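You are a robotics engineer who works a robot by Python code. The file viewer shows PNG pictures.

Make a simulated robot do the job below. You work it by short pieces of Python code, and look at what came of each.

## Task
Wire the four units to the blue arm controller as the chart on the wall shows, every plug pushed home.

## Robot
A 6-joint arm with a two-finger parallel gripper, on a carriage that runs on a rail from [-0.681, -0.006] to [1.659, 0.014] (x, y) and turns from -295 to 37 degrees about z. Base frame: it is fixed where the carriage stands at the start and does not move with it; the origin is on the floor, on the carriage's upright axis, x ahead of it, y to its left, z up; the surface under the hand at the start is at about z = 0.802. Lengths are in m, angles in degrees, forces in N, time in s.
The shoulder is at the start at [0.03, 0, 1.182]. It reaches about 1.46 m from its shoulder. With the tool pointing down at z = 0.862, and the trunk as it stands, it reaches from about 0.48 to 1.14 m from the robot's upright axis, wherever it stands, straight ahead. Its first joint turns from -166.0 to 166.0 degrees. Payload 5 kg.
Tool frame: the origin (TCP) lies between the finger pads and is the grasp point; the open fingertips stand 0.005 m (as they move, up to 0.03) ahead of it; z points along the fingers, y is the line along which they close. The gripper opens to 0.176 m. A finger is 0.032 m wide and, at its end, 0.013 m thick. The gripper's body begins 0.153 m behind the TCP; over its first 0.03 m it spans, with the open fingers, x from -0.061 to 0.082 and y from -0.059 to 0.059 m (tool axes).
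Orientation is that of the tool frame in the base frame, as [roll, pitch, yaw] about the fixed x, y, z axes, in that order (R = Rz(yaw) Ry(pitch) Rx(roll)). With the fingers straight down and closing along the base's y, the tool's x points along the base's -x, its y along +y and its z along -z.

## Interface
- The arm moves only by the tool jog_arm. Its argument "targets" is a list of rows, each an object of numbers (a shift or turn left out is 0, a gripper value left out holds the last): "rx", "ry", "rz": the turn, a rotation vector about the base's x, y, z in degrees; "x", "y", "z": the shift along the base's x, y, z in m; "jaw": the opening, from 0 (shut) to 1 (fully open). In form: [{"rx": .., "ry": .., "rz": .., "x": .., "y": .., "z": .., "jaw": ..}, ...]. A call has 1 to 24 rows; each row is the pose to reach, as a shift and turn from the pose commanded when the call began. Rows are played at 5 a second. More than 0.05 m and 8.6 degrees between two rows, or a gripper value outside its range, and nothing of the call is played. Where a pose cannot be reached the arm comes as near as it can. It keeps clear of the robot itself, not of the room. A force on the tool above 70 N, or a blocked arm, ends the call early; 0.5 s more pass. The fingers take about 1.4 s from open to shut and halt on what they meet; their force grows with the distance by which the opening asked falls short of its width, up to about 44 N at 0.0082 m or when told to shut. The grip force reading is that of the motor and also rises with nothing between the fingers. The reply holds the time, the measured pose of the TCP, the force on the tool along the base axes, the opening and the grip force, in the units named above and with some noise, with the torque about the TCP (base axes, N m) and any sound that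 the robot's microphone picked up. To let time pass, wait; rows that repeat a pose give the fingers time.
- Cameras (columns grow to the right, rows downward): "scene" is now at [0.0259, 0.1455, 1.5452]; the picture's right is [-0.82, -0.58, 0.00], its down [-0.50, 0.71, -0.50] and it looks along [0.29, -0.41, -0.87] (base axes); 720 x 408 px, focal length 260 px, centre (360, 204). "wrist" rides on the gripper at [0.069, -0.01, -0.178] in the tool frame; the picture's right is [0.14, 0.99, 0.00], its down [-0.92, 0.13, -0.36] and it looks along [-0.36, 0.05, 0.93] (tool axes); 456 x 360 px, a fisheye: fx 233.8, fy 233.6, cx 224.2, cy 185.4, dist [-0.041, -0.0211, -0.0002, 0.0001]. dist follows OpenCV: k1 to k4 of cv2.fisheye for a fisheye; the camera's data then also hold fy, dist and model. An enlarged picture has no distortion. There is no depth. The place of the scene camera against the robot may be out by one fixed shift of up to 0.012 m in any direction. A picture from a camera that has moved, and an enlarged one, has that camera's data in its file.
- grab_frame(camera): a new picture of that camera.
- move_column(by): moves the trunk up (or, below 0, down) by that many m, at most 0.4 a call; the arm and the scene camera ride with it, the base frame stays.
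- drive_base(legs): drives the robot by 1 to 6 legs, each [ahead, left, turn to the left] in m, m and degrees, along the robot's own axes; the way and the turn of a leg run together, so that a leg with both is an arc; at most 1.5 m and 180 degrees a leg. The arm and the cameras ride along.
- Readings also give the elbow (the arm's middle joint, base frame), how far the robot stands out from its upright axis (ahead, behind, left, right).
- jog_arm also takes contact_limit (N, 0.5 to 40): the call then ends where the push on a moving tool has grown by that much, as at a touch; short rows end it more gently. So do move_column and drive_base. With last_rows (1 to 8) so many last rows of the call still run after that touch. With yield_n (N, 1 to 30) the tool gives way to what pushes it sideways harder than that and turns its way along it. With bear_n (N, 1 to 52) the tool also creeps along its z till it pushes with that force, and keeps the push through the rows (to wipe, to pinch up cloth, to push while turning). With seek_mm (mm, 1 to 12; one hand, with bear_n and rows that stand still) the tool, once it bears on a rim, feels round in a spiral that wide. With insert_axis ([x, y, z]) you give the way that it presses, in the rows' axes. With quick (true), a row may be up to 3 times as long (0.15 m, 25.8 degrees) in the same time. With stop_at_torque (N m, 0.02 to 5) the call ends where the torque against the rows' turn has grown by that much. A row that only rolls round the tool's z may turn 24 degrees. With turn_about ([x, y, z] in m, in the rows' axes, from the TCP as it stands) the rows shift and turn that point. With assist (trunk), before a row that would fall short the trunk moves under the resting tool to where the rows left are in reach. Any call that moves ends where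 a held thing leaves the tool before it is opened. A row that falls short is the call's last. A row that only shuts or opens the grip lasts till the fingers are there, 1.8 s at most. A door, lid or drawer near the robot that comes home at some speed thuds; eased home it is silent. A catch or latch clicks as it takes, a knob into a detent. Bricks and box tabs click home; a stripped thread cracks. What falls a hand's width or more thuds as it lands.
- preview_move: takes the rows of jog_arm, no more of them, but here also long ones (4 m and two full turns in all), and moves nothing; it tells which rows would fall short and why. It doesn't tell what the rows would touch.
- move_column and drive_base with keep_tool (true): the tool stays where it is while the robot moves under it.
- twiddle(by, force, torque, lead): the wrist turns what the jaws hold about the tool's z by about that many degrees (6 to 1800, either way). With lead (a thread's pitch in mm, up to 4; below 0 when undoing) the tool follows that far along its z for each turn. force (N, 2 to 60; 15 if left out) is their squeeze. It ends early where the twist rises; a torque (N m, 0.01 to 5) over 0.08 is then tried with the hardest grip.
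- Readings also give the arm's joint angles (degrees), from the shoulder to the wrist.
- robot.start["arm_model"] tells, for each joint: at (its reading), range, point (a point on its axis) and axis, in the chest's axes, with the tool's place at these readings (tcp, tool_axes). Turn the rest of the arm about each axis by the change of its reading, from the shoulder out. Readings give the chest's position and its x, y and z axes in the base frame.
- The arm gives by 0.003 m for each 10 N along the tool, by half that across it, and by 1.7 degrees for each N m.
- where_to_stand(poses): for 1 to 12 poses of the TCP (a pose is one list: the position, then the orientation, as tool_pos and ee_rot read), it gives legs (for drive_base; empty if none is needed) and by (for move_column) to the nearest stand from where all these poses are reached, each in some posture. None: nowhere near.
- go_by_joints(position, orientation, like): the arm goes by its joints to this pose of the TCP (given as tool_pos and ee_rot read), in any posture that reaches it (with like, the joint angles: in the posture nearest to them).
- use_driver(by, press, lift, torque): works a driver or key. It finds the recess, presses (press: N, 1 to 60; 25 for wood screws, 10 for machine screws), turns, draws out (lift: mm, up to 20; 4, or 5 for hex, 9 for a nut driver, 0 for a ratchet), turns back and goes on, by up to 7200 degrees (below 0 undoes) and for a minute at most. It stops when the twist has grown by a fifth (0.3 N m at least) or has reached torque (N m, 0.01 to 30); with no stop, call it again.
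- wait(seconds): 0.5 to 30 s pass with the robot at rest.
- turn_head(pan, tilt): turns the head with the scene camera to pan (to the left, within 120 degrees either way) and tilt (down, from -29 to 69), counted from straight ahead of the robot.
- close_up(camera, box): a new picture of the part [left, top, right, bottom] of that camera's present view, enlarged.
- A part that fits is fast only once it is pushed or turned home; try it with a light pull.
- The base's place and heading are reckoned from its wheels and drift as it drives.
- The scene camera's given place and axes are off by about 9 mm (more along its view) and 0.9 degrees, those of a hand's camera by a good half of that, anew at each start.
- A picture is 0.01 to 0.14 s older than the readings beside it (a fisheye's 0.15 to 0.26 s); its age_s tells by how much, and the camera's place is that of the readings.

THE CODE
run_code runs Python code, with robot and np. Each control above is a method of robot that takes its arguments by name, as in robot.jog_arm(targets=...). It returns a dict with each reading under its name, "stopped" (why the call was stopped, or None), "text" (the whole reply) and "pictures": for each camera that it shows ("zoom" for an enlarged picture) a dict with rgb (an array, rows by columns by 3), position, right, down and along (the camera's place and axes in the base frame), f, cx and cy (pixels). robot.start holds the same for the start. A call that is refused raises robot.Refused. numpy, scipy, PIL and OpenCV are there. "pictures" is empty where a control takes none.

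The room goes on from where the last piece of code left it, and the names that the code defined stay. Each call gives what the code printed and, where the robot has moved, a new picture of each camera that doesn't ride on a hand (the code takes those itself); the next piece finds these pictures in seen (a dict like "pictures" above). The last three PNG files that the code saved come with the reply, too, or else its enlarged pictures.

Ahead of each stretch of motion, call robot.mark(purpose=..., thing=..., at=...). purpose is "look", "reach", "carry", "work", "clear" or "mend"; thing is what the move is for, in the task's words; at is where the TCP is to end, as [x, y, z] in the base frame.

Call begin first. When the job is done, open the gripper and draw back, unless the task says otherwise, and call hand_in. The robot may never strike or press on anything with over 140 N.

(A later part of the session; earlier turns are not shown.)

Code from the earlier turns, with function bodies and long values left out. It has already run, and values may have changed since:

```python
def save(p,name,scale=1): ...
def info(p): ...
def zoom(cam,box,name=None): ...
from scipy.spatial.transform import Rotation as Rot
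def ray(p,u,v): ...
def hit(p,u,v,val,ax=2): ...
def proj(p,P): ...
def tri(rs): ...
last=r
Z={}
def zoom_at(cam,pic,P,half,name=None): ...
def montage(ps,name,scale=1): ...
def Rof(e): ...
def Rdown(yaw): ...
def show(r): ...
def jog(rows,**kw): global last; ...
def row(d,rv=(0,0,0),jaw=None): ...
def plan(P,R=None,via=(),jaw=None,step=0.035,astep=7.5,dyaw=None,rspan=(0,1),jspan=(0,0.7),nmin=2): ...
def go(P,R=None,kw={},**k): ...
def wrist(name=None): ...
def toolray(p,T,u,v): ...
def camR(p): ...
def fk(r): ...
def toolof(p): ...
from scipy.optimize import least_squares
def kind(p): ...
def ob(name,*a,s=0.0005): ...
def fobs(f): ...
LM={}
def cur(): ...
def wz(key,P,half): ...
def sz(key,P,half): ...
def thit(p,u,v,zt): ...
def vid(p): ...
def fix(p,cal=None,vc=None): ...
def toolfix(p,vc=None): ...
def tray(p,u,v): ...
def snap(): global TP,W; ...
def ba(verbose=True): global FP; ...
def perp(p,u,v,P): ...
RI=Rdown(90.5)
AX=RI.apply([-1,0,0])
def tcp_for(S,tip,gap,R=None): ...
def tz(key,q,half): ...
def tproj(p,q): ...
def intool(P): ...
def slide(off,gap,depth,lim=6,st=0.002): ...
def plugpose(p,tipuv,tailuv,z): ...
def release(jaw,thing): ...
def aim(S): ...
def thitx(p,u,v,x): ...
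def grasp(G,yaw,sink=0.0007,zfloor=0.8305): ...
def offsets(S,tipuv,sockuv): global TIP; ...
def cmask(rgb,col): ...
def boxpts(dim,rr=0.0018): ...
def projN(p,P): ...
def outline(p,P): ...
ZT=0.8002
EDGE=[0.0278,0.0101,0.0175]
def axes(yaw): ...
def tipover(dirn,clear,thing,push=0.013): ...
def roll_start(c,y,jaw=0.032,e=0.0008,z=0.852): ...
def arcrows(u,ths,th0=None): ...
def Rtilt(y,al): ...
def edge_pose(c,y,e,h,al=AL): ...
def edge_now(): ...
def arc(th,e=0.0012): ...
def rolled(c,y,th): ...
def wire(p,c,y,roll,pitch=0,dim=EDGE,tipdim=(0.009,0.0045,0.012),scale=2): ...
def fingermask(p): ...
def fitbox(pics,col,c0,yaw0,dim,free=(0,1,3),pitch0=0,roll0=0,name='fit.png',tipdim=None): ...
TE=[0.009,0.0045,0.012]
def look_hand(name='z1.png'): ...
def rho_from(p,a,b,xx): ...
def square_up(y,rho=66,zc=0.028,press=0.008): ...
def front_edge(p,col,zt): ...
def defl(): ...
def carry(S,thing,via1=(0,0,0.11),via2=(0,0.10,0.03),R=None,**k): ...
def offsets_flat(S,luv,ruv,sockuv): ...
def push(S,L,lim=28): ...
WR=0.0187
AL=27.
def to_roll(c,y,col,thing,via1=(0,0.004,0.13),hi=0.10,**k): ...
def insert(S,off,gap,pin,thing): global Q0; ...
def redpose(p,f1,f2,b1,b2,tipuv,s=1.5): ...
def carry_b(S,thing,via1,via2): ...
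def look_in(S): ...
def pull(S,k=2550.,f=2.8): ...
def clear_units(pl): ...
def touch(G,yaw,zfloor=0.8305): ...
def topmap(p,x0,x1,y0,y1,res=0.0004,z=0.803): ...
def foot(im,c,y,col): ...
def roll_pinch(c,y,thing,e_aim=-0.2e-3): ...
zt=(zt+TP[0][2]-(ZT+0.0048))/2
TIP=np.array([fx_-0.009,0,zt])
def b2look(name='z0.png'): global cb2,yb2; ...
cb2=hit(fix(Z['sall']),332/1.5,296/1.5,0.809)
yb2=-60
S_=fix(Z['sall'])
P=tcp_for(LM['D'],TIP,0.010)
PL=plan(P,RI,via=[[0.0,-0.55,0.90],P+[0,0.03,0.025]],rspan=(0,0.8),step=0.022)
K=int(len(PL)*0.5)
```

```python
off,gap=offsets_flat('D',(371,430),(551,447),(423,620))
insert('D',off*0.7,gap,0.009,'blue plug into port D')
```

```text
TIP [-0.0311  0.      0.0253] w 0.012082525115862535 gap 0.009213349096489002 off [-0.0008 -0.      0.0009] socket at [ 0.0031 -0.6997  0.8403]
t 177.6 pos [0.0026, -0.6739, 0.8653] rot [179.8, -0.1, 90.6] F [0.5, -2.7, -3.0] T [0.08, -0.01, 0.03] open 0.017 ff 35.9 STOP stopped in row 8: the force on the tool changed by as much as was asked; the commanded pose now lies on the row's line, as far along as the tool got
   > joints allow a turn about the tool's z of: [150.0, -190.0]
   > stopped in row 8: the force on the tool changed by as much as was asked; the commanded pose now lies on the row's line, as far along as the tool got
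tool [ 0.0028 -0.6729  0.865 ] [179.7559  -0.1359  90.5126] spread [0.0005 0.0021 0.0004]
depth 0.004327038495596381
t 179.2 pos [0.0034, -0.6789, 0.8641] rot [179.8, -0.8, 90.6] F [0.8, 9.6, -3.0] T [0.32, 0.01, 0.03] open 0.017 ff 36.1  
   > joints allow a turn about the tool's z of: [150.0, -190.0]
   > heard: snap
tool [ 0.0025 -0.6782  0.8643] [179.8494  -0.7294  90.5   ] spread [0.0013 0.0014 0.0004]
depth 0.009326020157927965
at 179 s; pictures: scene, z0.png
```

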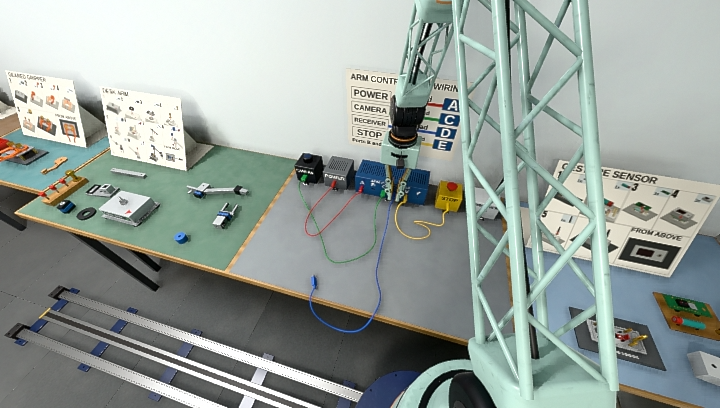

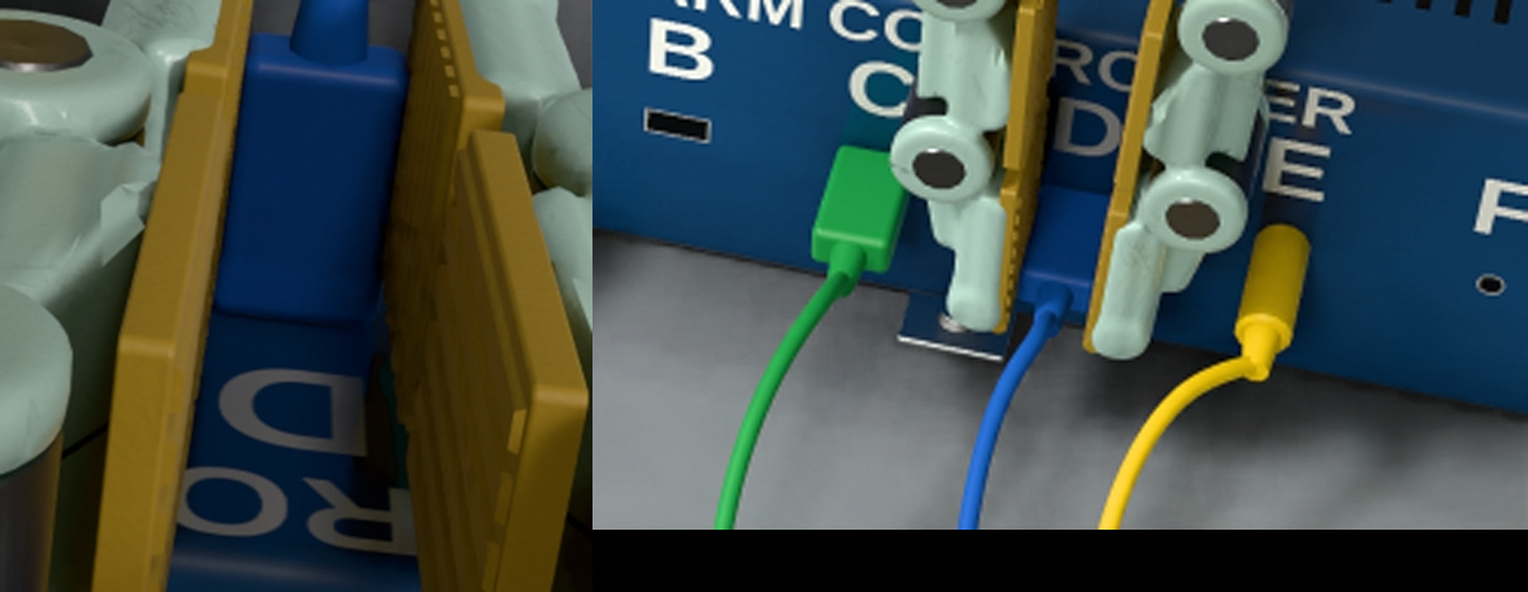

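```python
pull('D');b2look('z1.png');sz('sall',[0.05,-0.33,0.78],110);save(Z['sall'],'z2.png',1.5)
```

```text
t 180.0 pos [0.0034, -0.6788, 0.8638] rot [179.7, -0.1, 90.5] F [0.9, -2.7, -4.2] T [0.03, -0.03, 0.01] open 0.017 ff 36.5  
   > joints allow a turn about the tool's z of: [150.0, -190.0]
tool [ 0.0028 -0.6786  0.8646] [179.7357  -0.0786  90.4734] spread [0.0011 0.0005 0.0015]
depth 0.010043556371083135
c [ 0.1731 -0.2862  0.809 ] yaw -63.93 dim [27.8 10.1 17.5] pitch,roll [  0.     -25.3201] med 0.089 n 90
at 180 s; pictures: scene, z0.png, z1.png, z2.png
```

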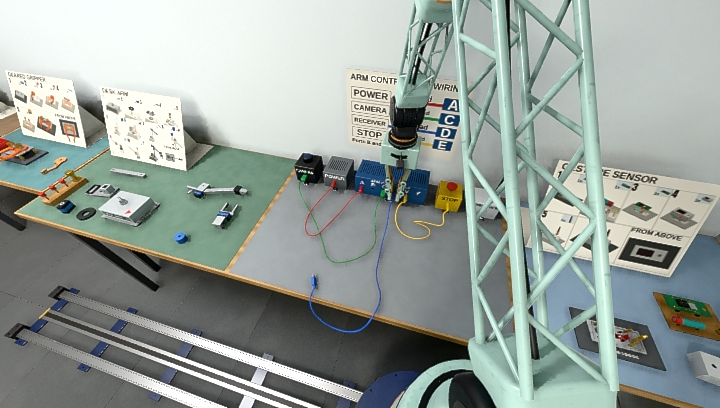

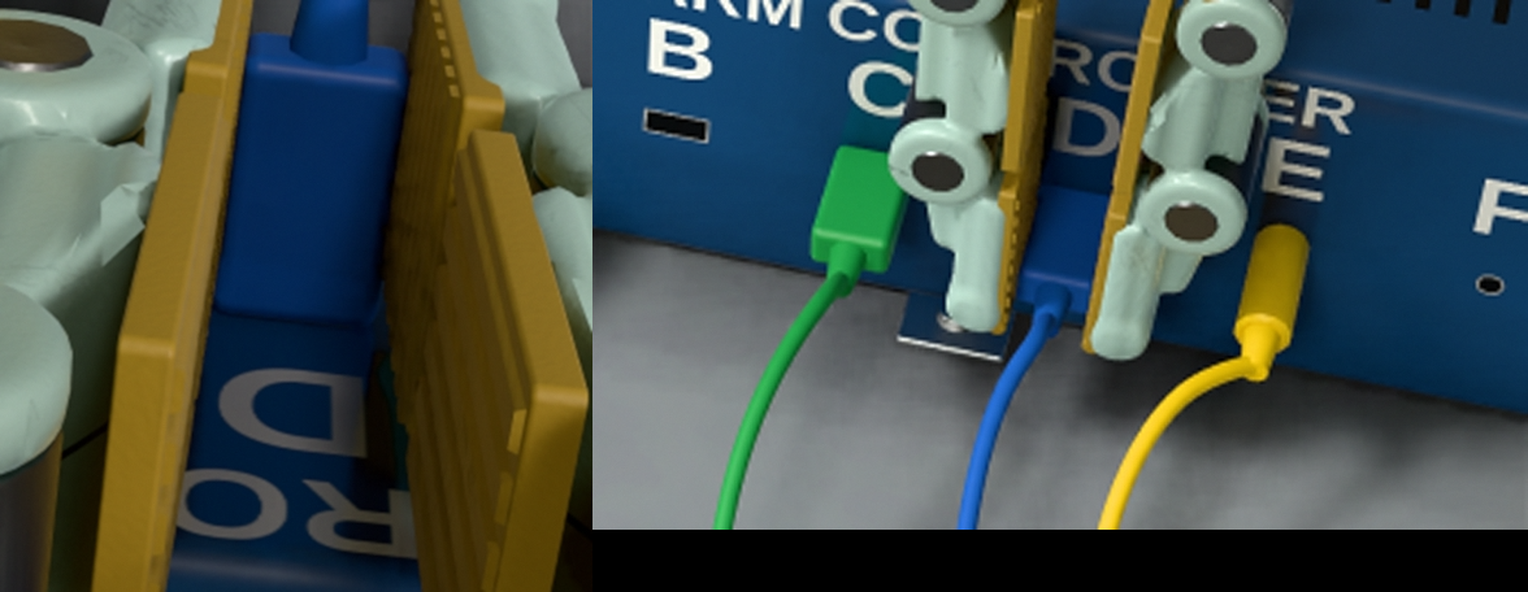

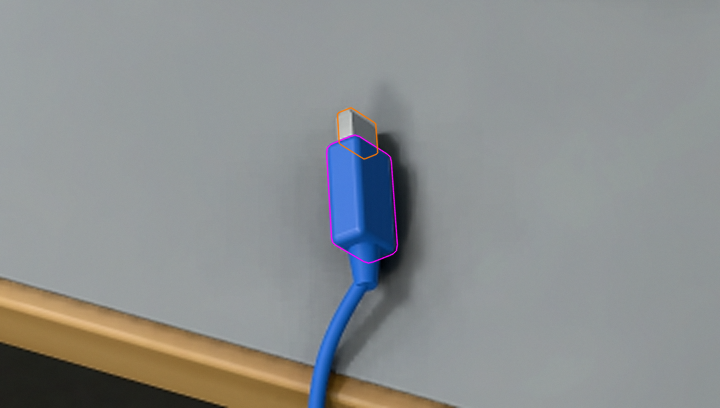

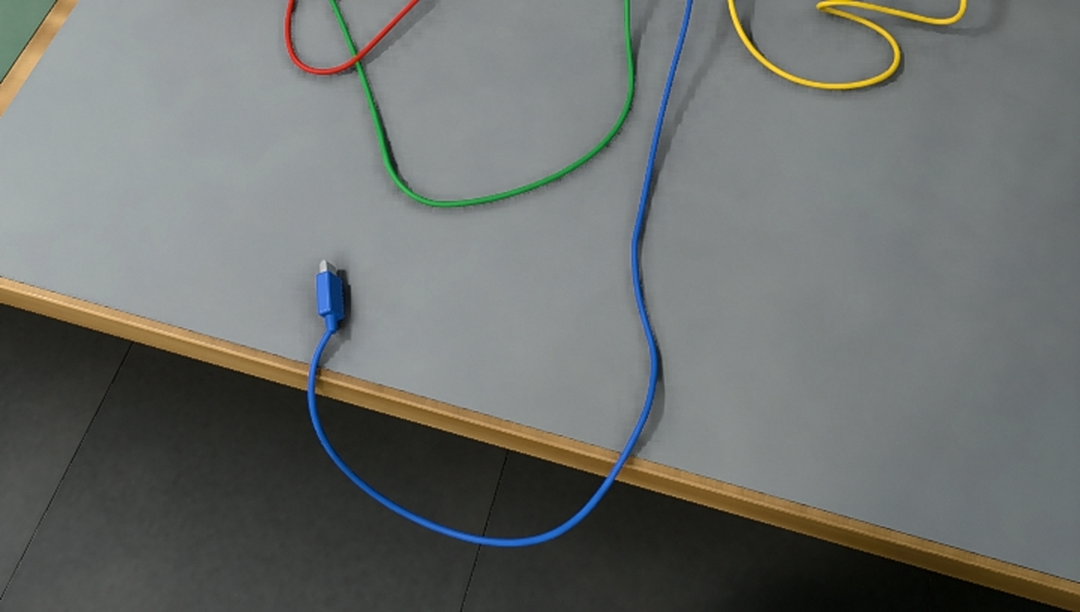

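```python
EDG2=[0.0277,0.0101,0.0173]
c,y,x=fitbox([Z['sb']],'b',[cb2[0],cb2[1],ZT+0.0093],yb2,EDG2,roll0=-25,free=(0,1,3,7,8),name='z2.png',tipdim=TE)
d,n=axes(y);ctop=c+n*0.0036
release(0.026,'blue plug in port D');snap()
P,R=edge_pose(ctop,y,-0.0003,0.0175+0.0075,AL);p,_=cur()
kw=dict(via=[p+[0,0.003,0.13],P+[0,0,0.10],P+[0,0,0.05]],jaw=WR,jspan=(0.35,0.7),rspan=(0.14,0.85),step=0.04)
pl=plan(P,R,**kw);t=robot.preview_move(targets=[row(d_,np.degrees(r_.as_rotvec()),j) for d_,r_,j in pl])['text'];print(t,clear_units(pl));assert 'every row' in t
robot.mark(purpose='reach',thing='blue lead, second plug',at=P.tolist())
go(P,R,**kw);snap();wz('t',c,30);sz('t2',c,25);save(Z['t'],'z1.png',2)
c,y,x=fitbox([Z['t']],'b',c,y,EDG2,roll0=-25,free=(0,1,3,8),name='z0.png',tipdim=TE)
```

```text
c [ 0.173  -0.2861  0.8095] yaw -63.9 dim [27.7 10.1 17.3] pitch,roll [ -0.3541 -25.8976] med 0.089 n 90
t 181.0 pos [0.0036, -0.6788, 0.8638] rot [179.8, -0.1, 90.4] F [0.6, -0.6, 0.3] T [-0.03, 0.0, 0.0] open 0.0259 ff 0.0  
   > mean force: [-0.35, -0.02, -0.39]
   > joints allow a turn about the tool's z of: [150.0, -190.0]
tool [ 0.003  -0.678   0.8647] [179.8185  -0.0872  90.4109] spread [0.001  0.0012 0.0016]
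every row is in reach [  4.  10.  30.  60.  91. 123. 155. 188. 220. 253. 285. 318. 349. 379. 396. 399. 399.]
rows 17
t 184.9 pos [0.1931, -0.2662, 0.8482] rot [-152.8, 0.1, 116.3] F [0.2, -0.3, 0.4] T [-0.01, 0.01, 0.03] open 0.0189 ff 0.0  
   > joints allow a turn about the tool's z of: [90.0, -250.0]
tool [ 0.1925 -0.2665  0.8479] [-152.769     0.093   116.2609] spread [0.0009 0.0006 0.0006]
c [ 0.1734 -0.2855  0.8095] yaw -64.43 dim [27.7 10.1 17.3] pitch,roll [  0.     -24.4247] med 0.047 n 51
at 185 s; pictures: scene, z2.png, z1.png, z0.png
```

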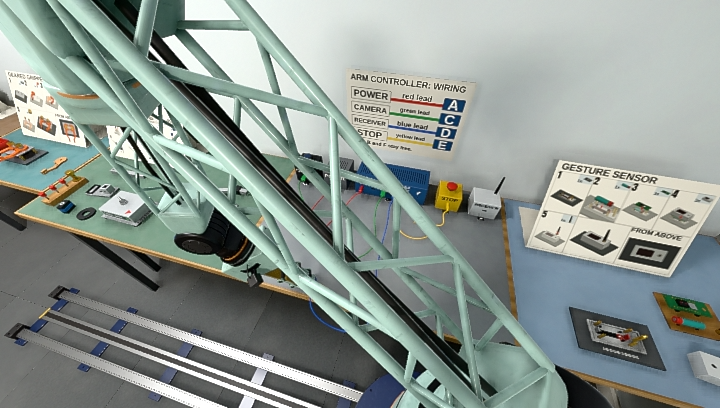

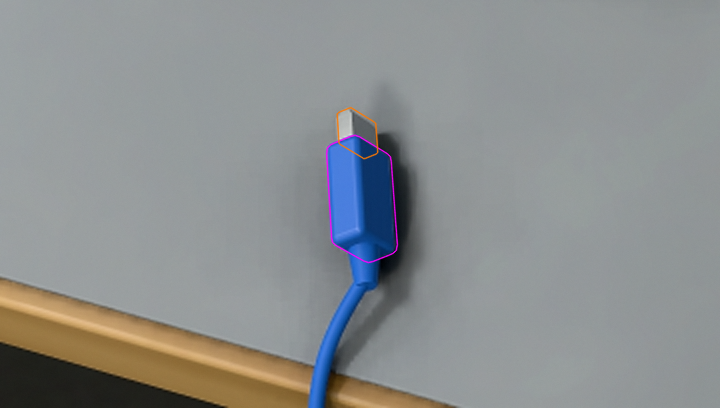

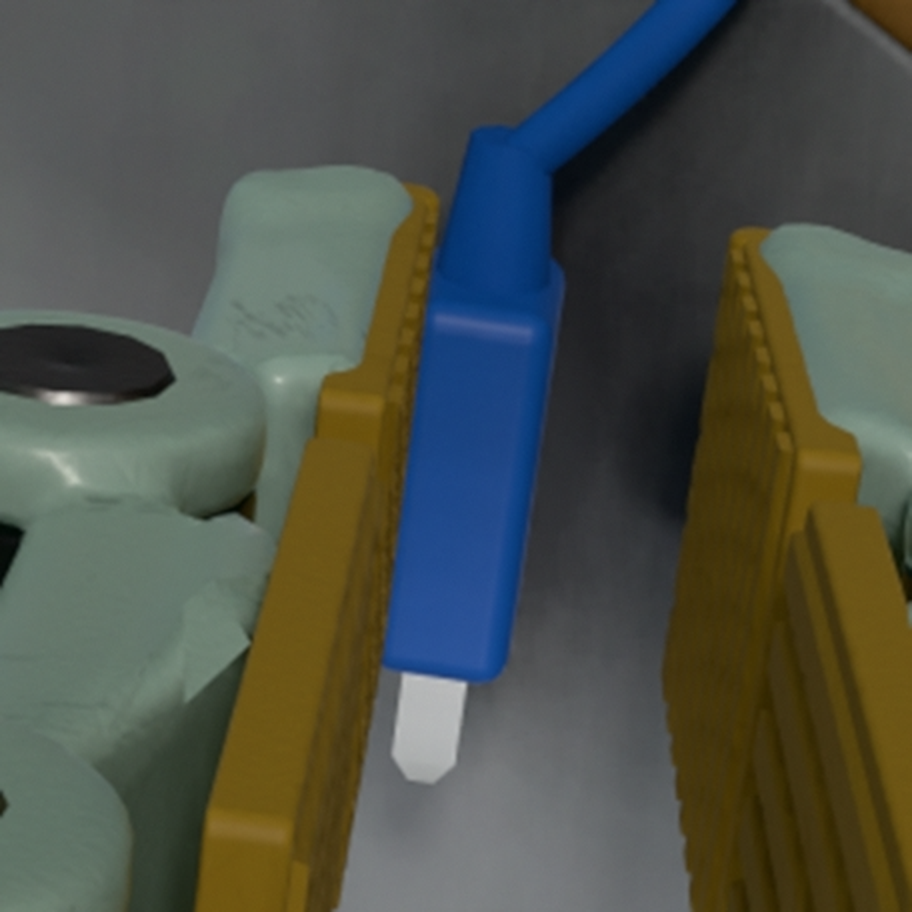

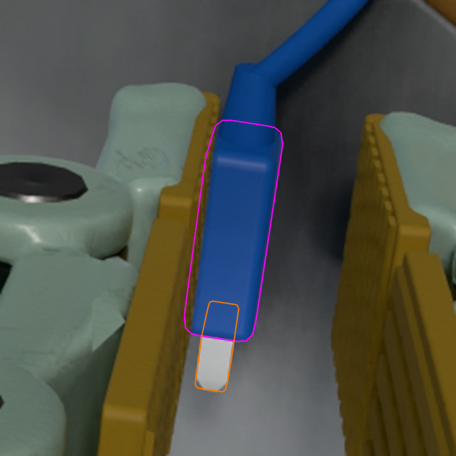

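```python
d,n=axes(y);ctop=c+n*0.0036;E=edge_now();cor=-n*((E-ctop)@n)+d*(-(E-c)@d-0.0075);h=E[2]-ZT-0.0172;print(cor,h)
robot.mark(purpose='work',thing='second blue plug: roll it over and pinch it across its width',at=(TP[0]-n*0.022+[0,0,-h-0.005]).tolist())
r=jog([row(cor+[0,0,-x_],[0,0,-0.5]) for x_ in np.arange(h-0.003,h+0.0031,0.0015)],contact_limit=3)
snap();E=edge_now();print('touch: e',-(E-ctop)@n,'h',E[2]-ZT);tz('r0',[-0.009,-0.005,0.03],28)
if r['stopped']:
    HT=E[2]-ZT;dh=max(HT-0.0166,0)*1000
    jog([row(-n*a/1000+[0,0,-b/1000]) for a,b in ((0.3,1.3),(3.8,1.3+0.3*dh),(7.3,1.3+dh))]);snap();E=edge_now();print('e',-(E-ctop)@n,'h',E[2]-ZT)
tz('t',[-0.009,-0.005,0.03],28);montage([Z['r0'],Z['t']],'z1.png',1.5)
cu=c-n*0.004;cu[2]=ZT+0.0087
cu,yu,x=fitbox([Z['t']],'b',cu,y,EDG2,free=(0,1,3,8),name='z0.png',tipdim=TE);print('e on upright',-(E-cu)@n)
```

```text
[ 0.0006 -0.0009  0.    ] 0.008303033436069966
t 186.5 pos [0.1936, -0.2677, 0.8389] rot [-152.9, 0.1, 115.7] F [-0.9, 0.4, 1.0] T [-0.01, 0.04, 0.0] open 0.0189 ff 0.3 STOP stopped in row 5: the force on the tool changed by as much as was asked; the commanded pose now lies on the row's line, as far along as the tool got
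   > joints allow a turn about the tool's z of: [90.0, -250.0]
   > stopped in row 5: the force on the tool changed by as much as was asked; the commanded pose now lies on the row's line, as far along as the tool got
tool [ 0.1929 -0.2676  0.839 ] [-152.8779    0.1055  115.7451] spread [0.0013 0.0005 0.0007]
touch: e 0.0002738850384847976 h 0.01653948572930586
t 187.5 pos [0.1866, -0.2703, 0.8389] rot [-152.9, 0.1, 115.7] F [0.2, 0.1, 0.9] T [0.02, 0.0, 0.0] open 0.0189 ff 0.6  
   > joints allow a turn about the tool's z of: [90.0, -250.0]
tool [ 0.1861 -0.2709  0.8381] [-152.8518    0.0819  115.7462] spread [0.0009 0.001  0.0016]
e 0.007825279497974694 h 0.01572174609174337
c [ 0.1689 -0.2869  0.8089] yaw -64.13 dim [27.7 10.1 17.3] pitch,roll [ 0.     -2.3736] med 0.042 n 48
e on upright -0.0004602186725425634
at 188 s; pictures: scene, z1.png, z0.png
```

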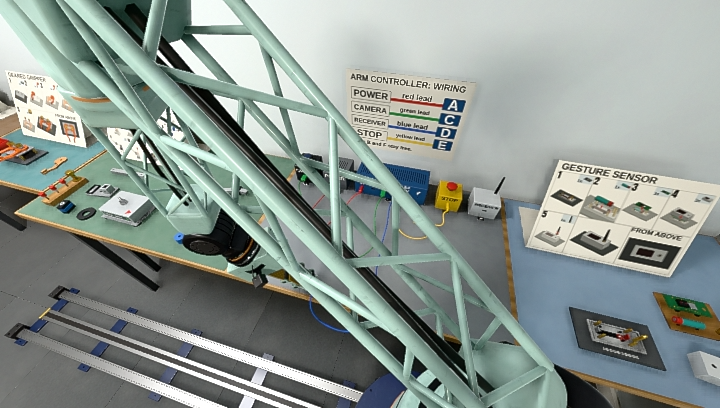

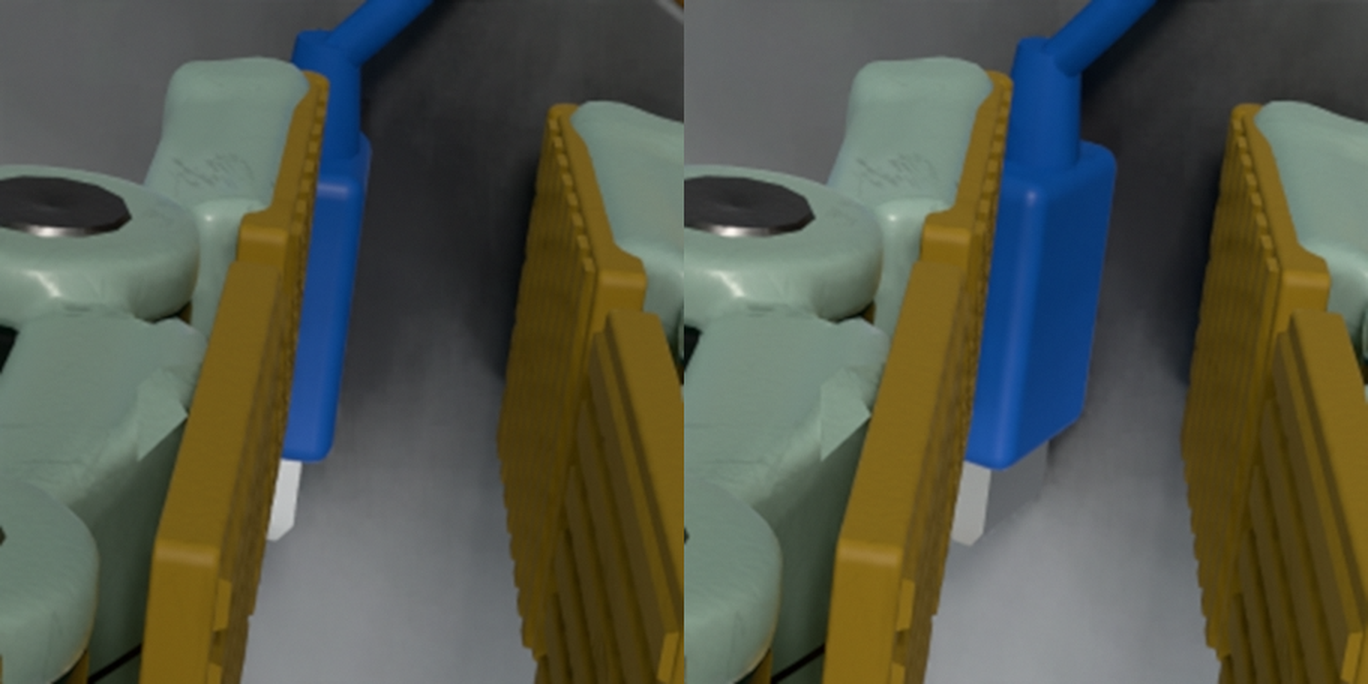

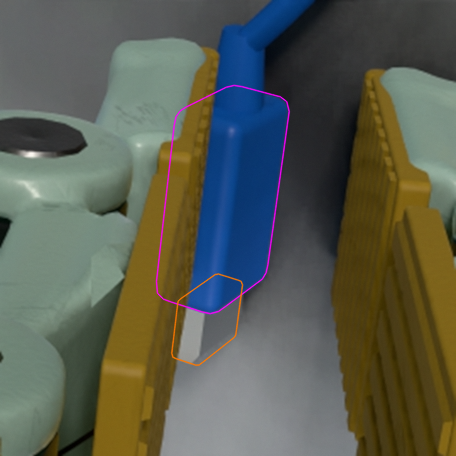

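```python
c,y=cu,yu;d,n=axes(y)
S=[(0.3,1.0),(4.0,1.0),(7.6,1.3),(10.9,2.4),(13.4,4.1),(14.7,5.2),(15.1,5.5)]
jog([row(-n*a/1000+[0,0,-b/1000]) for a,b in S])
jog([row(-n*0.0002,jaw=0.0152)]);snap();E=edge_now();print('e',-(E-c)@n,'h',E[2]-ZT)
look_hand();front_edge(Z['t'],'b',0.029)
```

```text
t 189.0 pos [0.1732, -0.2773, 0.8354] rot [-152.7, 0.3, 115.8] F [-0.1, -0.5, 6.4] T [0.01, 0.03, 0.03] open 0.0191 ff 0.8  
   > joints allow a turn about the tool's z of: [90.0, -250.0]
t 189.9 pos [0.1731, -0.2774, 0.8355] rot [-152.7, 0.2, 115.8] F [-0.1, -1.0, 7.2] T [-0.03, 0.05, 0.04] open 0.0184 ff 11.1  
   > joints allow a turn about the tool's z of: [90.0, -250.0]
tool [ 0.1733 -0.2778  0.8351] [-152.6835    0.1709  115.7422] spread [0.0004 0.0008 0.0007]
e 0.013833680872899875 h 0.012595809958580673
front x -0.021 rho 73.8 rms 1e-05
at 190 s; pictures: scene, z1.png
```

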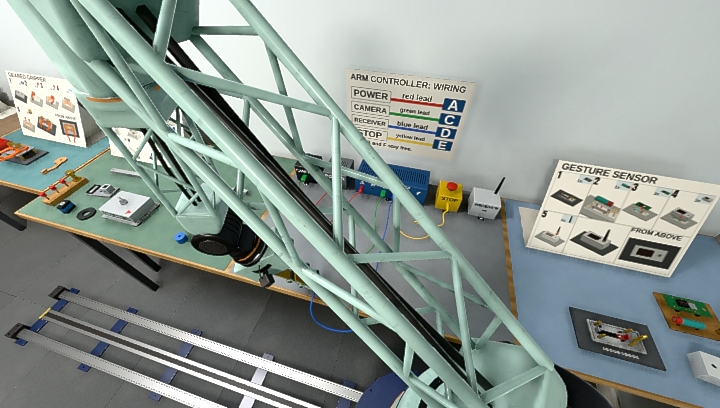

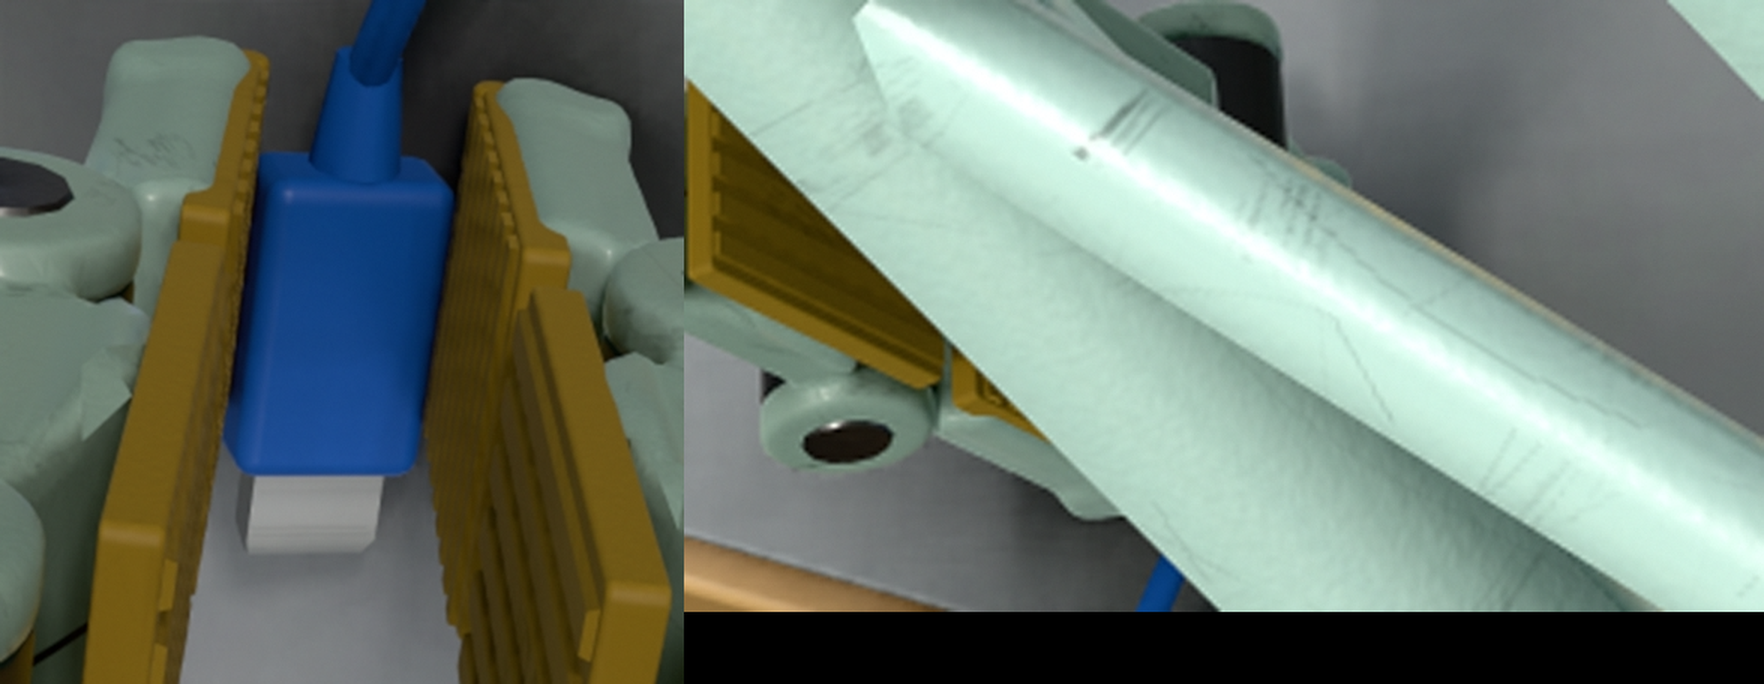

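```python
def square_up(y,rho=66,zc=0.028,press=0.008,side=0.0045):
    d,n=axes(y);p,R=cur();a=np.radians(rho)
    pv=p+R.apply([-0.0075,0.00875*np.sin(a)-0.00505*np.cos(a),zc+0.00875*np.cos(a)+0.00505*np.sin(a)]);print('pivot',pv)
    rv=(Rdown(y+180)*R.inv()).as_rotvec();rows=[]
    for f in (0.1,0.3,0.55,0.78,0.93,1.0):
        D=pv+Rot.from_rotvec(rv*f).apply(p-pv)-p;rows.append(row(D,np.degrees(rv*f)))
    for f in (0.25,0.5,0.75,1.0): rows.append(row(D+f*(-n*side+[0,0,-press]),np.degrees(rv)))
    return jog(rows)
square_up(y,rho=73,zc=0.0287,press=0.0075,side=0.0022);snap();look_hand();zt=TP[0][2]-(ZT+0.0048);fx_,rho=front_edge(Z['t'],'b',zt)
```

```text
pivot [ 0.1672 -0.2892  0.7998]
t 192.1 pos [0.1592, -0.2842, 0.834] rot [-177.0, -0.5, 116.0] F [-1.8, 0.4, 1.3] T [-0.07, -0.01, 0.0] open 0.0175 ff 9.9  
   > out of reach, approached as far as the arm can: row 6 (row 6: the arm can't take that pose from this posture; short by 0.002 m and 3.0 degrees)
   > joints allow a turn about the tool's z of: [60.0, -330.0]
tool [ 0.1588 -0.2842  0.8337] [-176.9379   -0.5215  115.9328] spread [0.0007 0.0001 0.0006]
front x -0.0213 rho 80.0 rms 1e-05
at 192 s; pictures: scene, z1.png
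```

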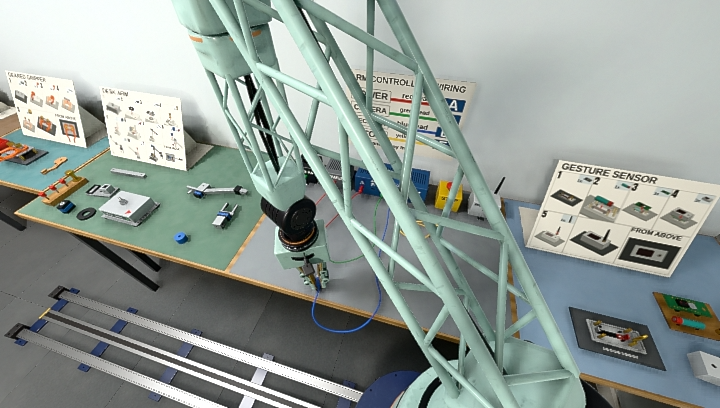

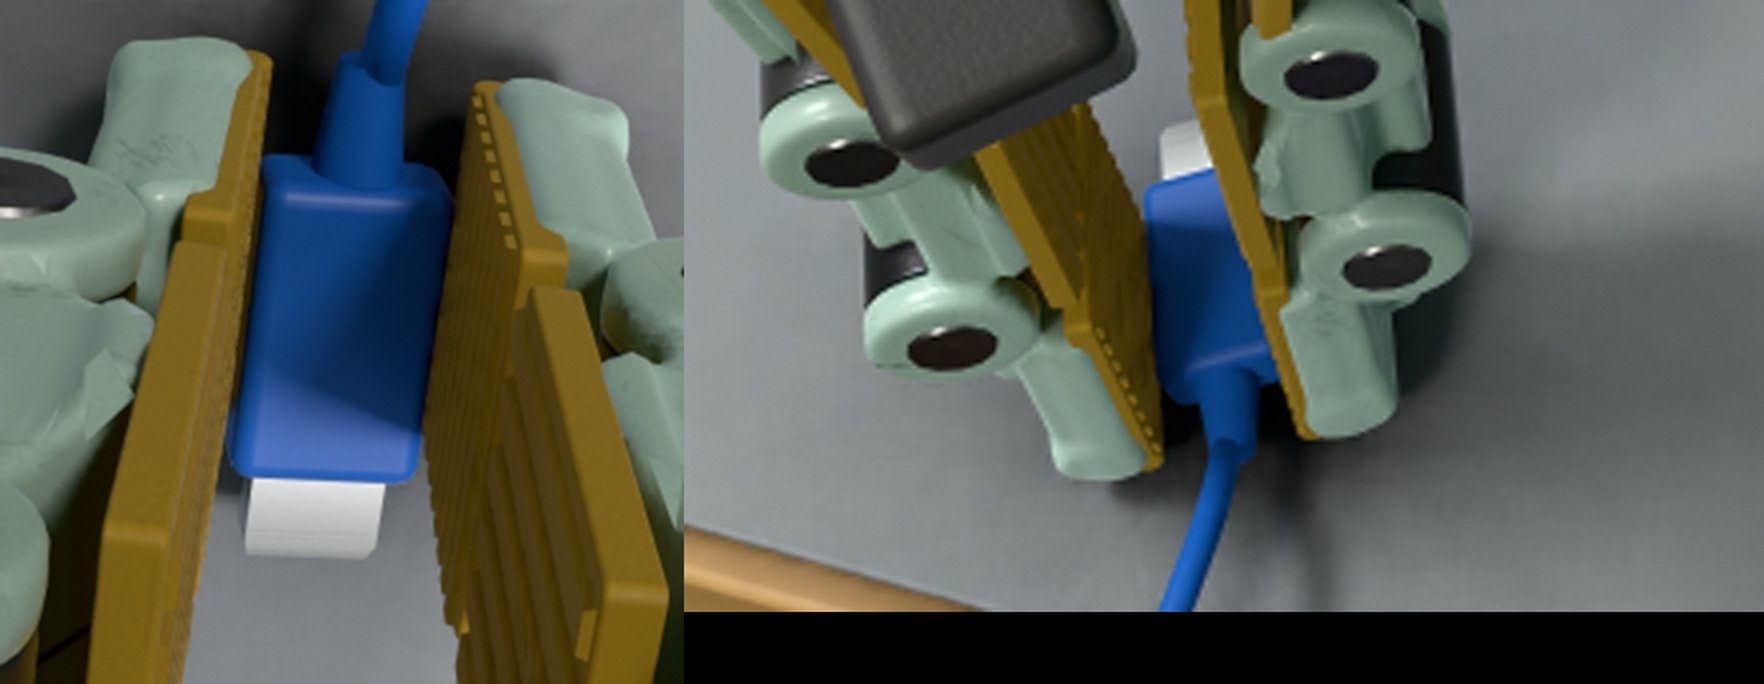

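```python
print(last['text'])
def fkq(q): return fk({'joint angles':q,'chest axes':last['chest axes'],'chest position':last['chest position']})
IDX=[0,1,3,4,5,6]
def ik(P,R,q0):
    def f(x):
        q=np.array(q0,float);q[IDX]=x;a,b=fkq(q);return np.r_[(a-P)*1000,np.degrees((b*R.inv()).as_rotvec())*5]
    S=least_squares(f,np.array(q0,float)[IDX]);q=np.array(q0,float);q[IDX]=S.x;return q
q=np.array(last['joint angles']);p,R0=cur();d,n=axes(y)
for al in (0,3,10,15,20,27):
    P,R=edge_pose(c,y,0.015,0.006,al);q=ik(P,R,q);print(al,np.round(q,1))
print('regular',np.round(ik(p,Rdown(y+180),[-29,25,0,130,0,25,20]),1))
Pg=tcp_for(LM['REC'],TIP,0.01);print('REC',np.round(ik(Pg,RI,[30,35,0,120,0,25,0]),1))
```

```text
t: 192.1
tool_pos: [0.1592, -0.2842, 0.834]
ee_rot: [-177.0, -0.5, 116.0]
contact_force: [-1.8, 0.4, 1.3]
ft_torque: [-0.07, -0.01, 0.0]
opening: 0.0175
finger_force: 9.9
joint angles: [-32.5, 41.5, 0.0, 140.8, -93.9, 2.3, 127.5]
elbow: [0.1539, -0.2674, 1.6394]
out of reach, approached as far as the arm can: row 6 (row 6: the arm can't take that pose from this posture; short by 0.002 m and 3.0 degrees)
joints allow a turn about the tool's z of: [60.0, -330.0]
trunk travel left (down, up): [-0.149, 0.201]
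robot x, y, heading: [-0.2581, -0.0042, -63.3]
stands out: [1.078, 0.411, 1.984, 0.643]
chest position: [-0.2596, -0.0031, 1.1813]
chest axes: [[0.4532, -0.8914, -0.0001], [0.8914, 0.4532, -0.0001], [0.0001, -0.0001, 1.0]]
head pan, tilt: [-10.1, 48.1]
0 [ -31.2   41.     0.   142.2 -180.     3.3  212.3]
3 [ -33.1   41.2    0.   140.9 -101.1    2.5  135.3]
10 [-37.1  42.1   0.  137.8 -51.5  10.   89.7]
15 [-39.7  43.2   0.  135.3 -45.4  16.   86. ]
20 [-42.   44.6   0.  132.8 -42.1  21.9  84.9]
27 [-44.9  46.9   0.  129.1 -39.2  30.   84.5]
regular [-30.9  41.4   0.  142.3   0.   -3.7  32. ]
REC [ 34.5  41.5   0.  122.4   0.   16.   -8.1]
at 192 s; pictures: none, as the robot has not moved
```

```python
rows=[row(f*(-n*0.0012+[0,0,-0.0056])) for f in (0.35,0.7,1)]
t=robot.preview_move(targets=rows)['text'];print(t);assert 'every row' in t
jog(rows);snap();print(last['joint angles']);look_hand();fx_,rho=front_edge(Z['t'],'b',0.025)
```

```text
every row is in reach
t 193.0 pos [0.158, -0.2841, 0.8311] rot [-177.0, -0.4, 115.9] F [-1.7, -0.7, 6.9] T [0.01, -0.02, -0.02] open 0.017 ff 7.8  
   > joints allow a turn about the tool's z of: [40.0, -340.0]
tool [ 0.158  -0.2843  0.8309] [-176.9293   -0.4123  115.866 ] spread [0.0005 0.0004 0.0007]
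[-32.5, 41.8, 0.0, 140.9, -105.3, 2.5, 138.9]
front x -0.0203 rho 90.9 rms 1e-05
at 193 s; pictures: scene, z1.png
```

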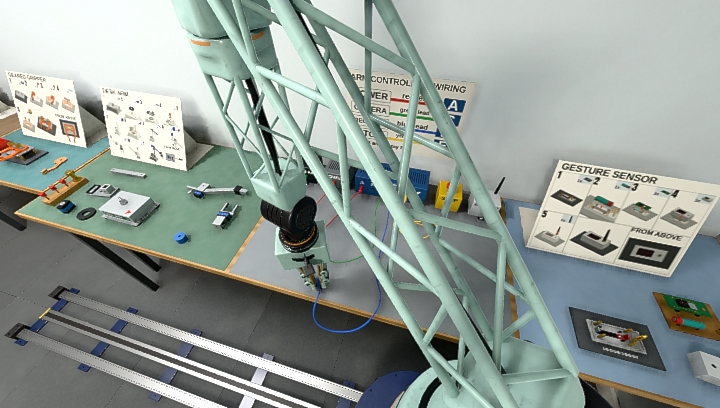

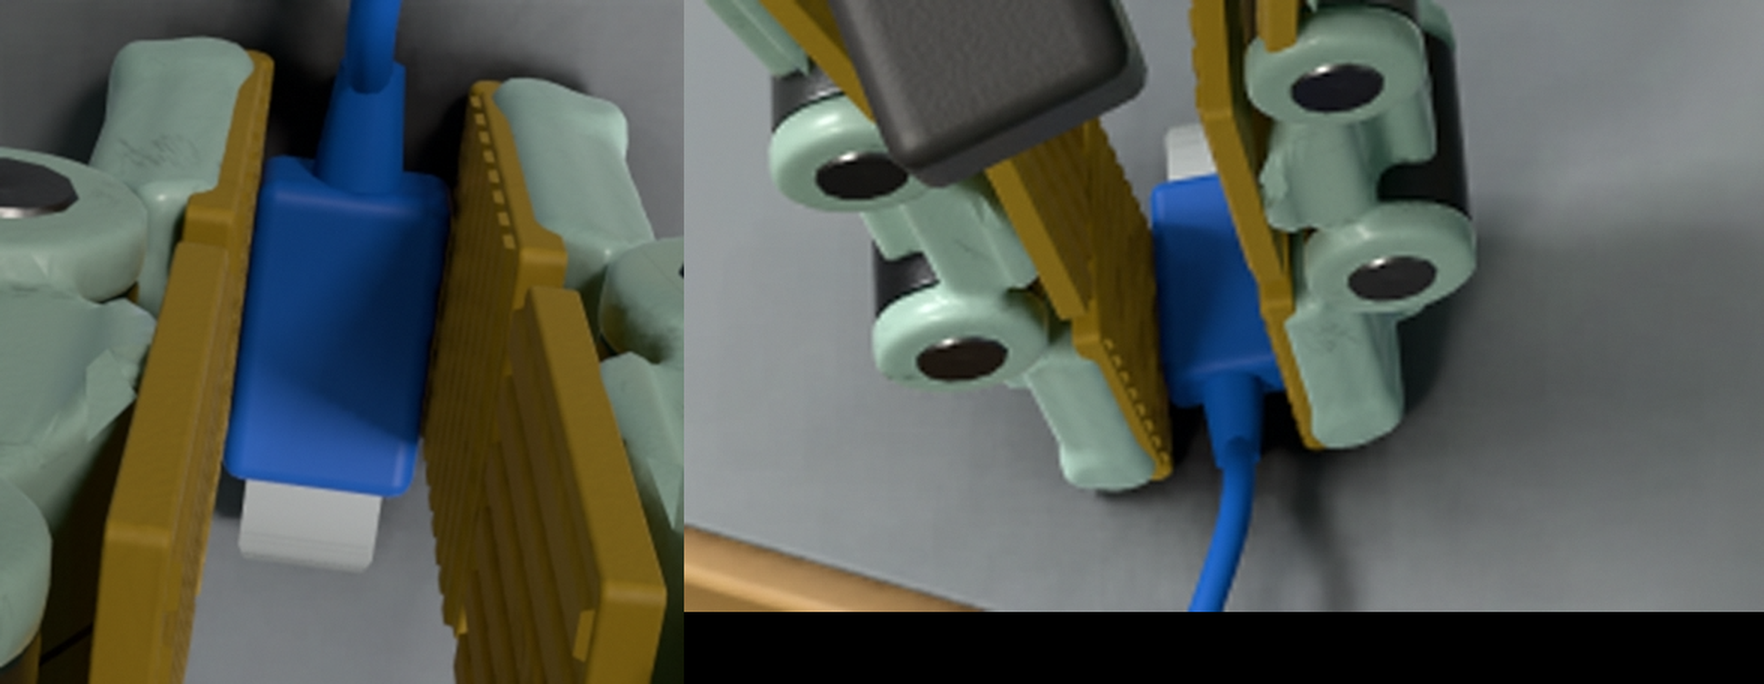

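```python
jog([row([0,0,0.001],jaw=0)]*2);snap();tz('t',[-0.014,0,0.025],26);zt=0.0252;fx_,rho=front_edge(Z['t'],'b',zt);TIP=np.array([fx_-0.009,0,zt])
LM['REC'][2]=0.8402;P=tcp_for(LM['REC'],TIP,0.010);p,R0=cur()
kw=dict(via=[p+[0,-0.005,0.09],[0.06,-0.50,0.93],P+[0,0.14,0.04]],rspan=(0.15,0.9),step=0.034)
pl=plan(P+[0,0,defl()[2]],RI,**kw);q=np.array(last['joint angles'])
for d_,r_,j in pl: q=ik(p+d_,r_*R0,q);print(p+d_,np.round(q[IDX]))
print(robot.preview_move(targets=[row(d_,np.degrees(r_.as_rotvec())) for d_,r_,j in pl])['text'])
```

```text
t 193.6 pos [0.1579, -0.2841, 0.8309] rot [-176.9, -0.4, 115.8] F [-0.4, 0.5, 5.6] T [-0.01, -0.04, -0.01] open 0.017 ff 37.0  
   > joints allow a turn about the tool's z of: [40.0, -340.0]
tool [ 0.158  -0.2842  0.8305] [-176.9071   -0.4097  115.814 ] spread [0.0004 0.0002 0.0007]
front x -0.0205 rho 91.9 rms 1e-05
[ 0.1578 -0.2848  0.836 ] [-32.  41. 141. -91.   2. 125.]
[ 0.1554 -0.2901  0.8516] [-32.  39. 141. -53.   3.  86.]
[ 0.1451 -0.3065  0.8713] [-29.  37. 141. -31.   5.  62.]
[ 0.1266 -0.3296  0.8864] [-26.  35. 141. -25.   6.  52.]
[ 0.1043 -0.3526  0.8961] [-22.  34. 141. -22.   7.  46.]
[ 0.0798 -0.3743  0.9024] [-18.  33. 141. -21.   7.  43.]
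[ 0.0537 -0.3948  0.9066] [-14.  33. 142. -20.   7.  39.]
[ 0.0265 -0.414   0.9093] [-10.  32. 142. -19.   7.  36.]
[-0.0015 -0.4321  0.9107] [ -6.  32. 142. -18.   7.  33.]
[-0.0302 -0.4493  0.9113] [ -2.  32. 142. -17.   7.  29.]
[-0.0593 -0.4658  0.9111] [  3.  32. 142. -16.   6.  25.]
[-0.0887 -0.4816  0.9102] [  7.  32. 142. -14.   6.  21.]
[-0.1183 -0.4969  0.9087] [ 11.  33. 141. -12.   7.  17.]
[-0.1481 -0.512   0.9067] [ 15.  33. 140. -10.   7.  12.]
[-0.1778 -0.5271  0.904 ] [ 18.  34. 139.  -7.   7.   8.]
[-0.2073 -0.5425  0.9008] [ 22.  34. 138.  -5.   8.   4.]
[-0.2363 -0.5586  0.897 ] [ 26.  35. 136.  -3.   9.  -0.]
[-0.2645 -0.5759  0.8923] [ 29.  36. 134.  -2.  10.  -3.]
[-0.2909 -0.5956  0.8867] [ 31.  37. 131.  -1.  12.  -5.]
[-0.3136 -0.619   0.8798] [ 33.  39. 128.  -0.  13.  -7.]
[-0.3265 -0.6425  0.8729] [ 34.  40. 125.  -0.  15.  -8.]
[-0.3297 -0.6583  0.8685] [ 35.  41. 123.  -0.  16.  -8.]
[-0.33   -0.6636  0.867 ] [ 34.  41. 122.  -0.  16.  -8.]
every row is in reach
at 194 s; pictures: scene, 459_zoom.png
```

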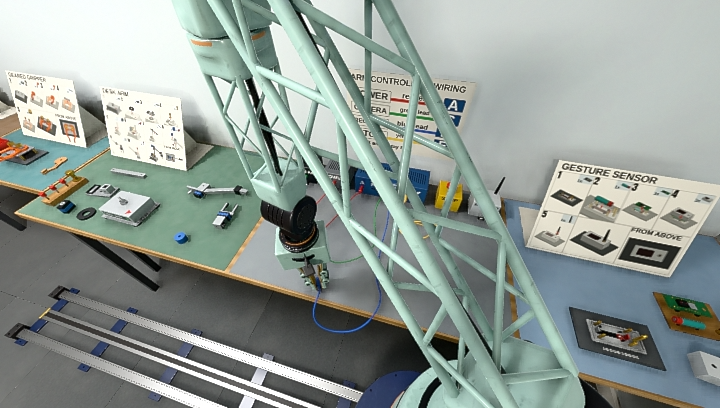

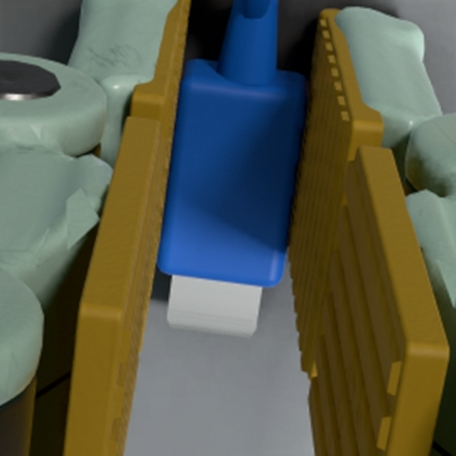

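```python
robot.mark(purpose='carry',thing='blue lead, second plug to RECEIVER',at=P.tolist())
pl.insert(1,((pl[0][0]*0.55+pl[1][0]*0.45),pl[0][1],None))
jog([row(d_,np.degrees(r_.as_rotvec())) for d_,r_,j in pl]);print(last['joint angles'])
aim('REC');front_edge(Z['aim'],'b',zt)
```

```text
t 199.2 pos [-0.3307, -0.6644, 0.867] rot [179.6, 0.3, 90.6] F [1.0, -1.0, 0.1] T [0.06, 0.03, 0.0] open 0.017 ff 36.9  
   > joints allow a turn about the tool's z of: [180.0, -160.0]
[34.7, 41.6, 0.0, 122.2, 1.4, 16.0, -9.7]
tool [-0.3304 -0.6645  0.8668] [179.6544   0.2803  90.5524] spread [0.0009 0.0009 0.0009]
pred tip [453.9658 506.6937] socket [441.3475 612.5481]
front x -0.0207 rho 91.5 rms 1e-05
at 199 s; pictures: scene, z0.png, z1.png
```

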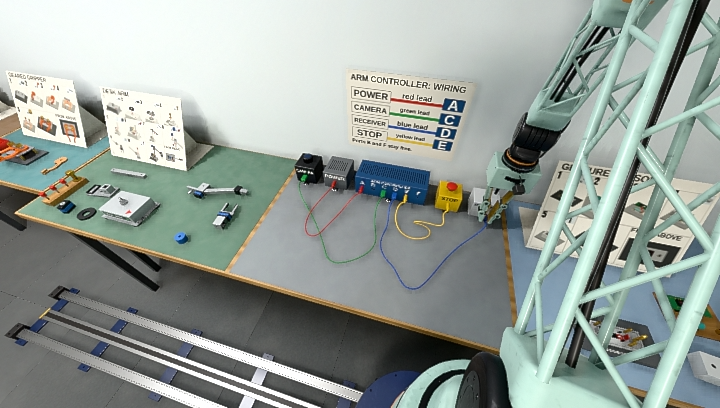

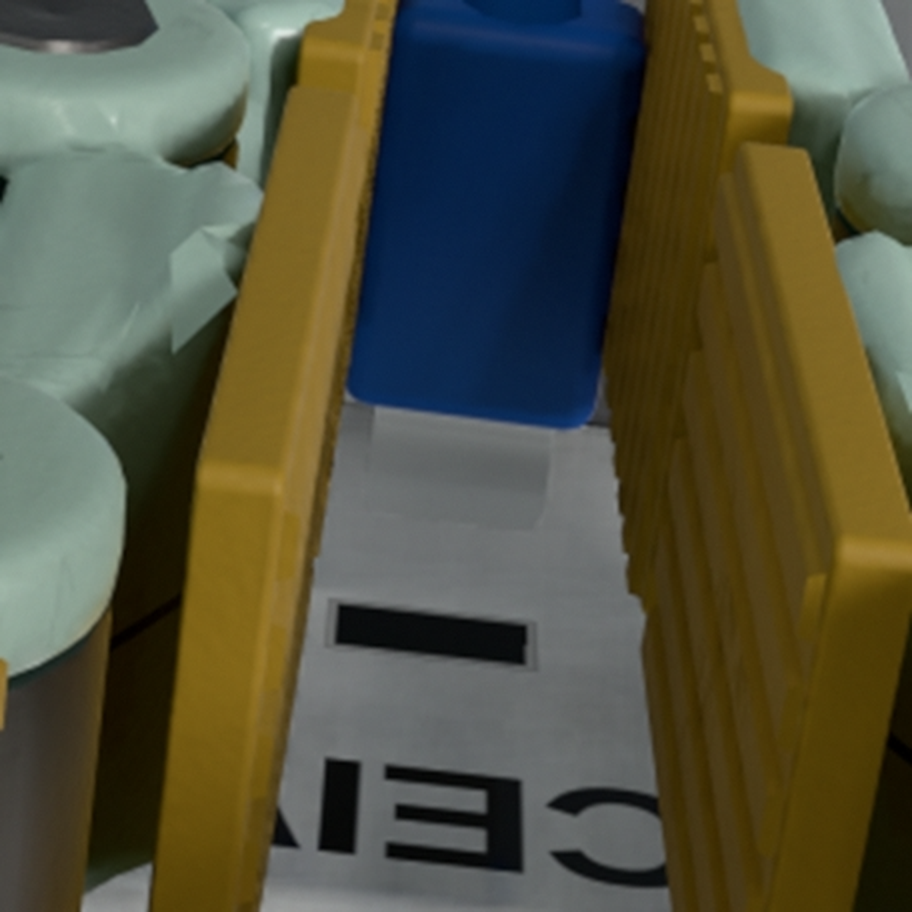

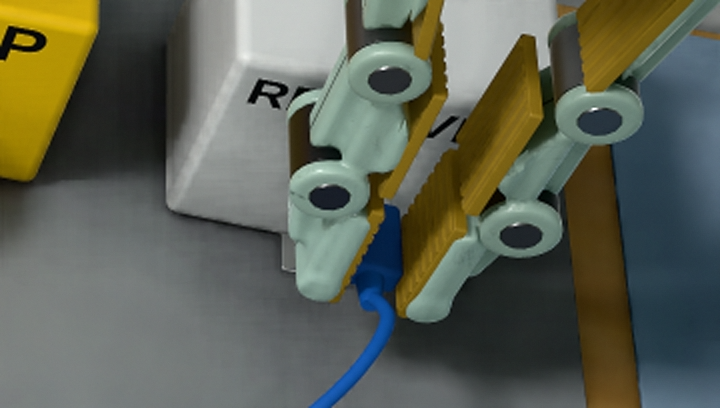

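```python
LM['REC'][2]=0.8407
off,gap=offsets_flat('REC',(374,432),(552,452),(431.5,634))
Q0=TP[0]+TP[1].apply(TIP)+off+gap*AX
rv=-1.5*AX;arm=TP[1].apply(TIP);sh=arm-Rot.from_rotvec(np.radians(rv)).apply(arm)
robot.mark(purpose='work',thing='blue plug into RECEIVER',at=(TP[0]+off+(gap+0.009)*AX).tolist())
ds=[gap*0.4,gap-0.003]+list(np.arange(gap-0.001,gap+0.012,0.002))
jog([row(off*0.9+sh+AX*d_,rv) for d_ in ds],contact_limit=6);snap();dep=(TP[0]+TP[1].apply(TIP)-Q0)@AX;print('depth',dep)
if dep>0.002: push('REC',0.009-dep+0.0055)
else: look_in('REC')
```

```text
TIP [-0.0295 -0.0001  0.0252] w 0.011933825716357094 gap 0.01053916409275102 off [-0.0001 -0.     -0.001 ] socket at [-0.3301 -0.7046  0.8407]
t 201.0 pos [-0.3305, -0.6769, 0.8669] rot [-178.9, 0.1, 90.7] F [-0.1, -2.4, 0.3] T [0.3, -0.07, 0.03] open 0.017 ff 36.6 STOP stopped in row 7: the force on the tool changed by as much as was asked; the commanded pose now lies on the row's line, as far along as the tool got
   > joints allow a turn about the tool's z of: [170.0, -170.0]
   > stopped in row 7: the force on the tool changed by as much as was asked; the commanded pose now lies on the row's line, as far along as the tool got
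tool [-0.3297 -0.6759  0.8663] [-178.9247    0.0527   90.6736] spread [0.0018 0.0021 0.0025]
depth 0.00082588167543214
tool [-0.3297 -0.6759  0.8663] [-178.9247    0.0527   90.6736] spread [0.0018 0.0021 0.0025]
depth 0.00082588167543214
at 201 s; pictures: scene, z0.png
```

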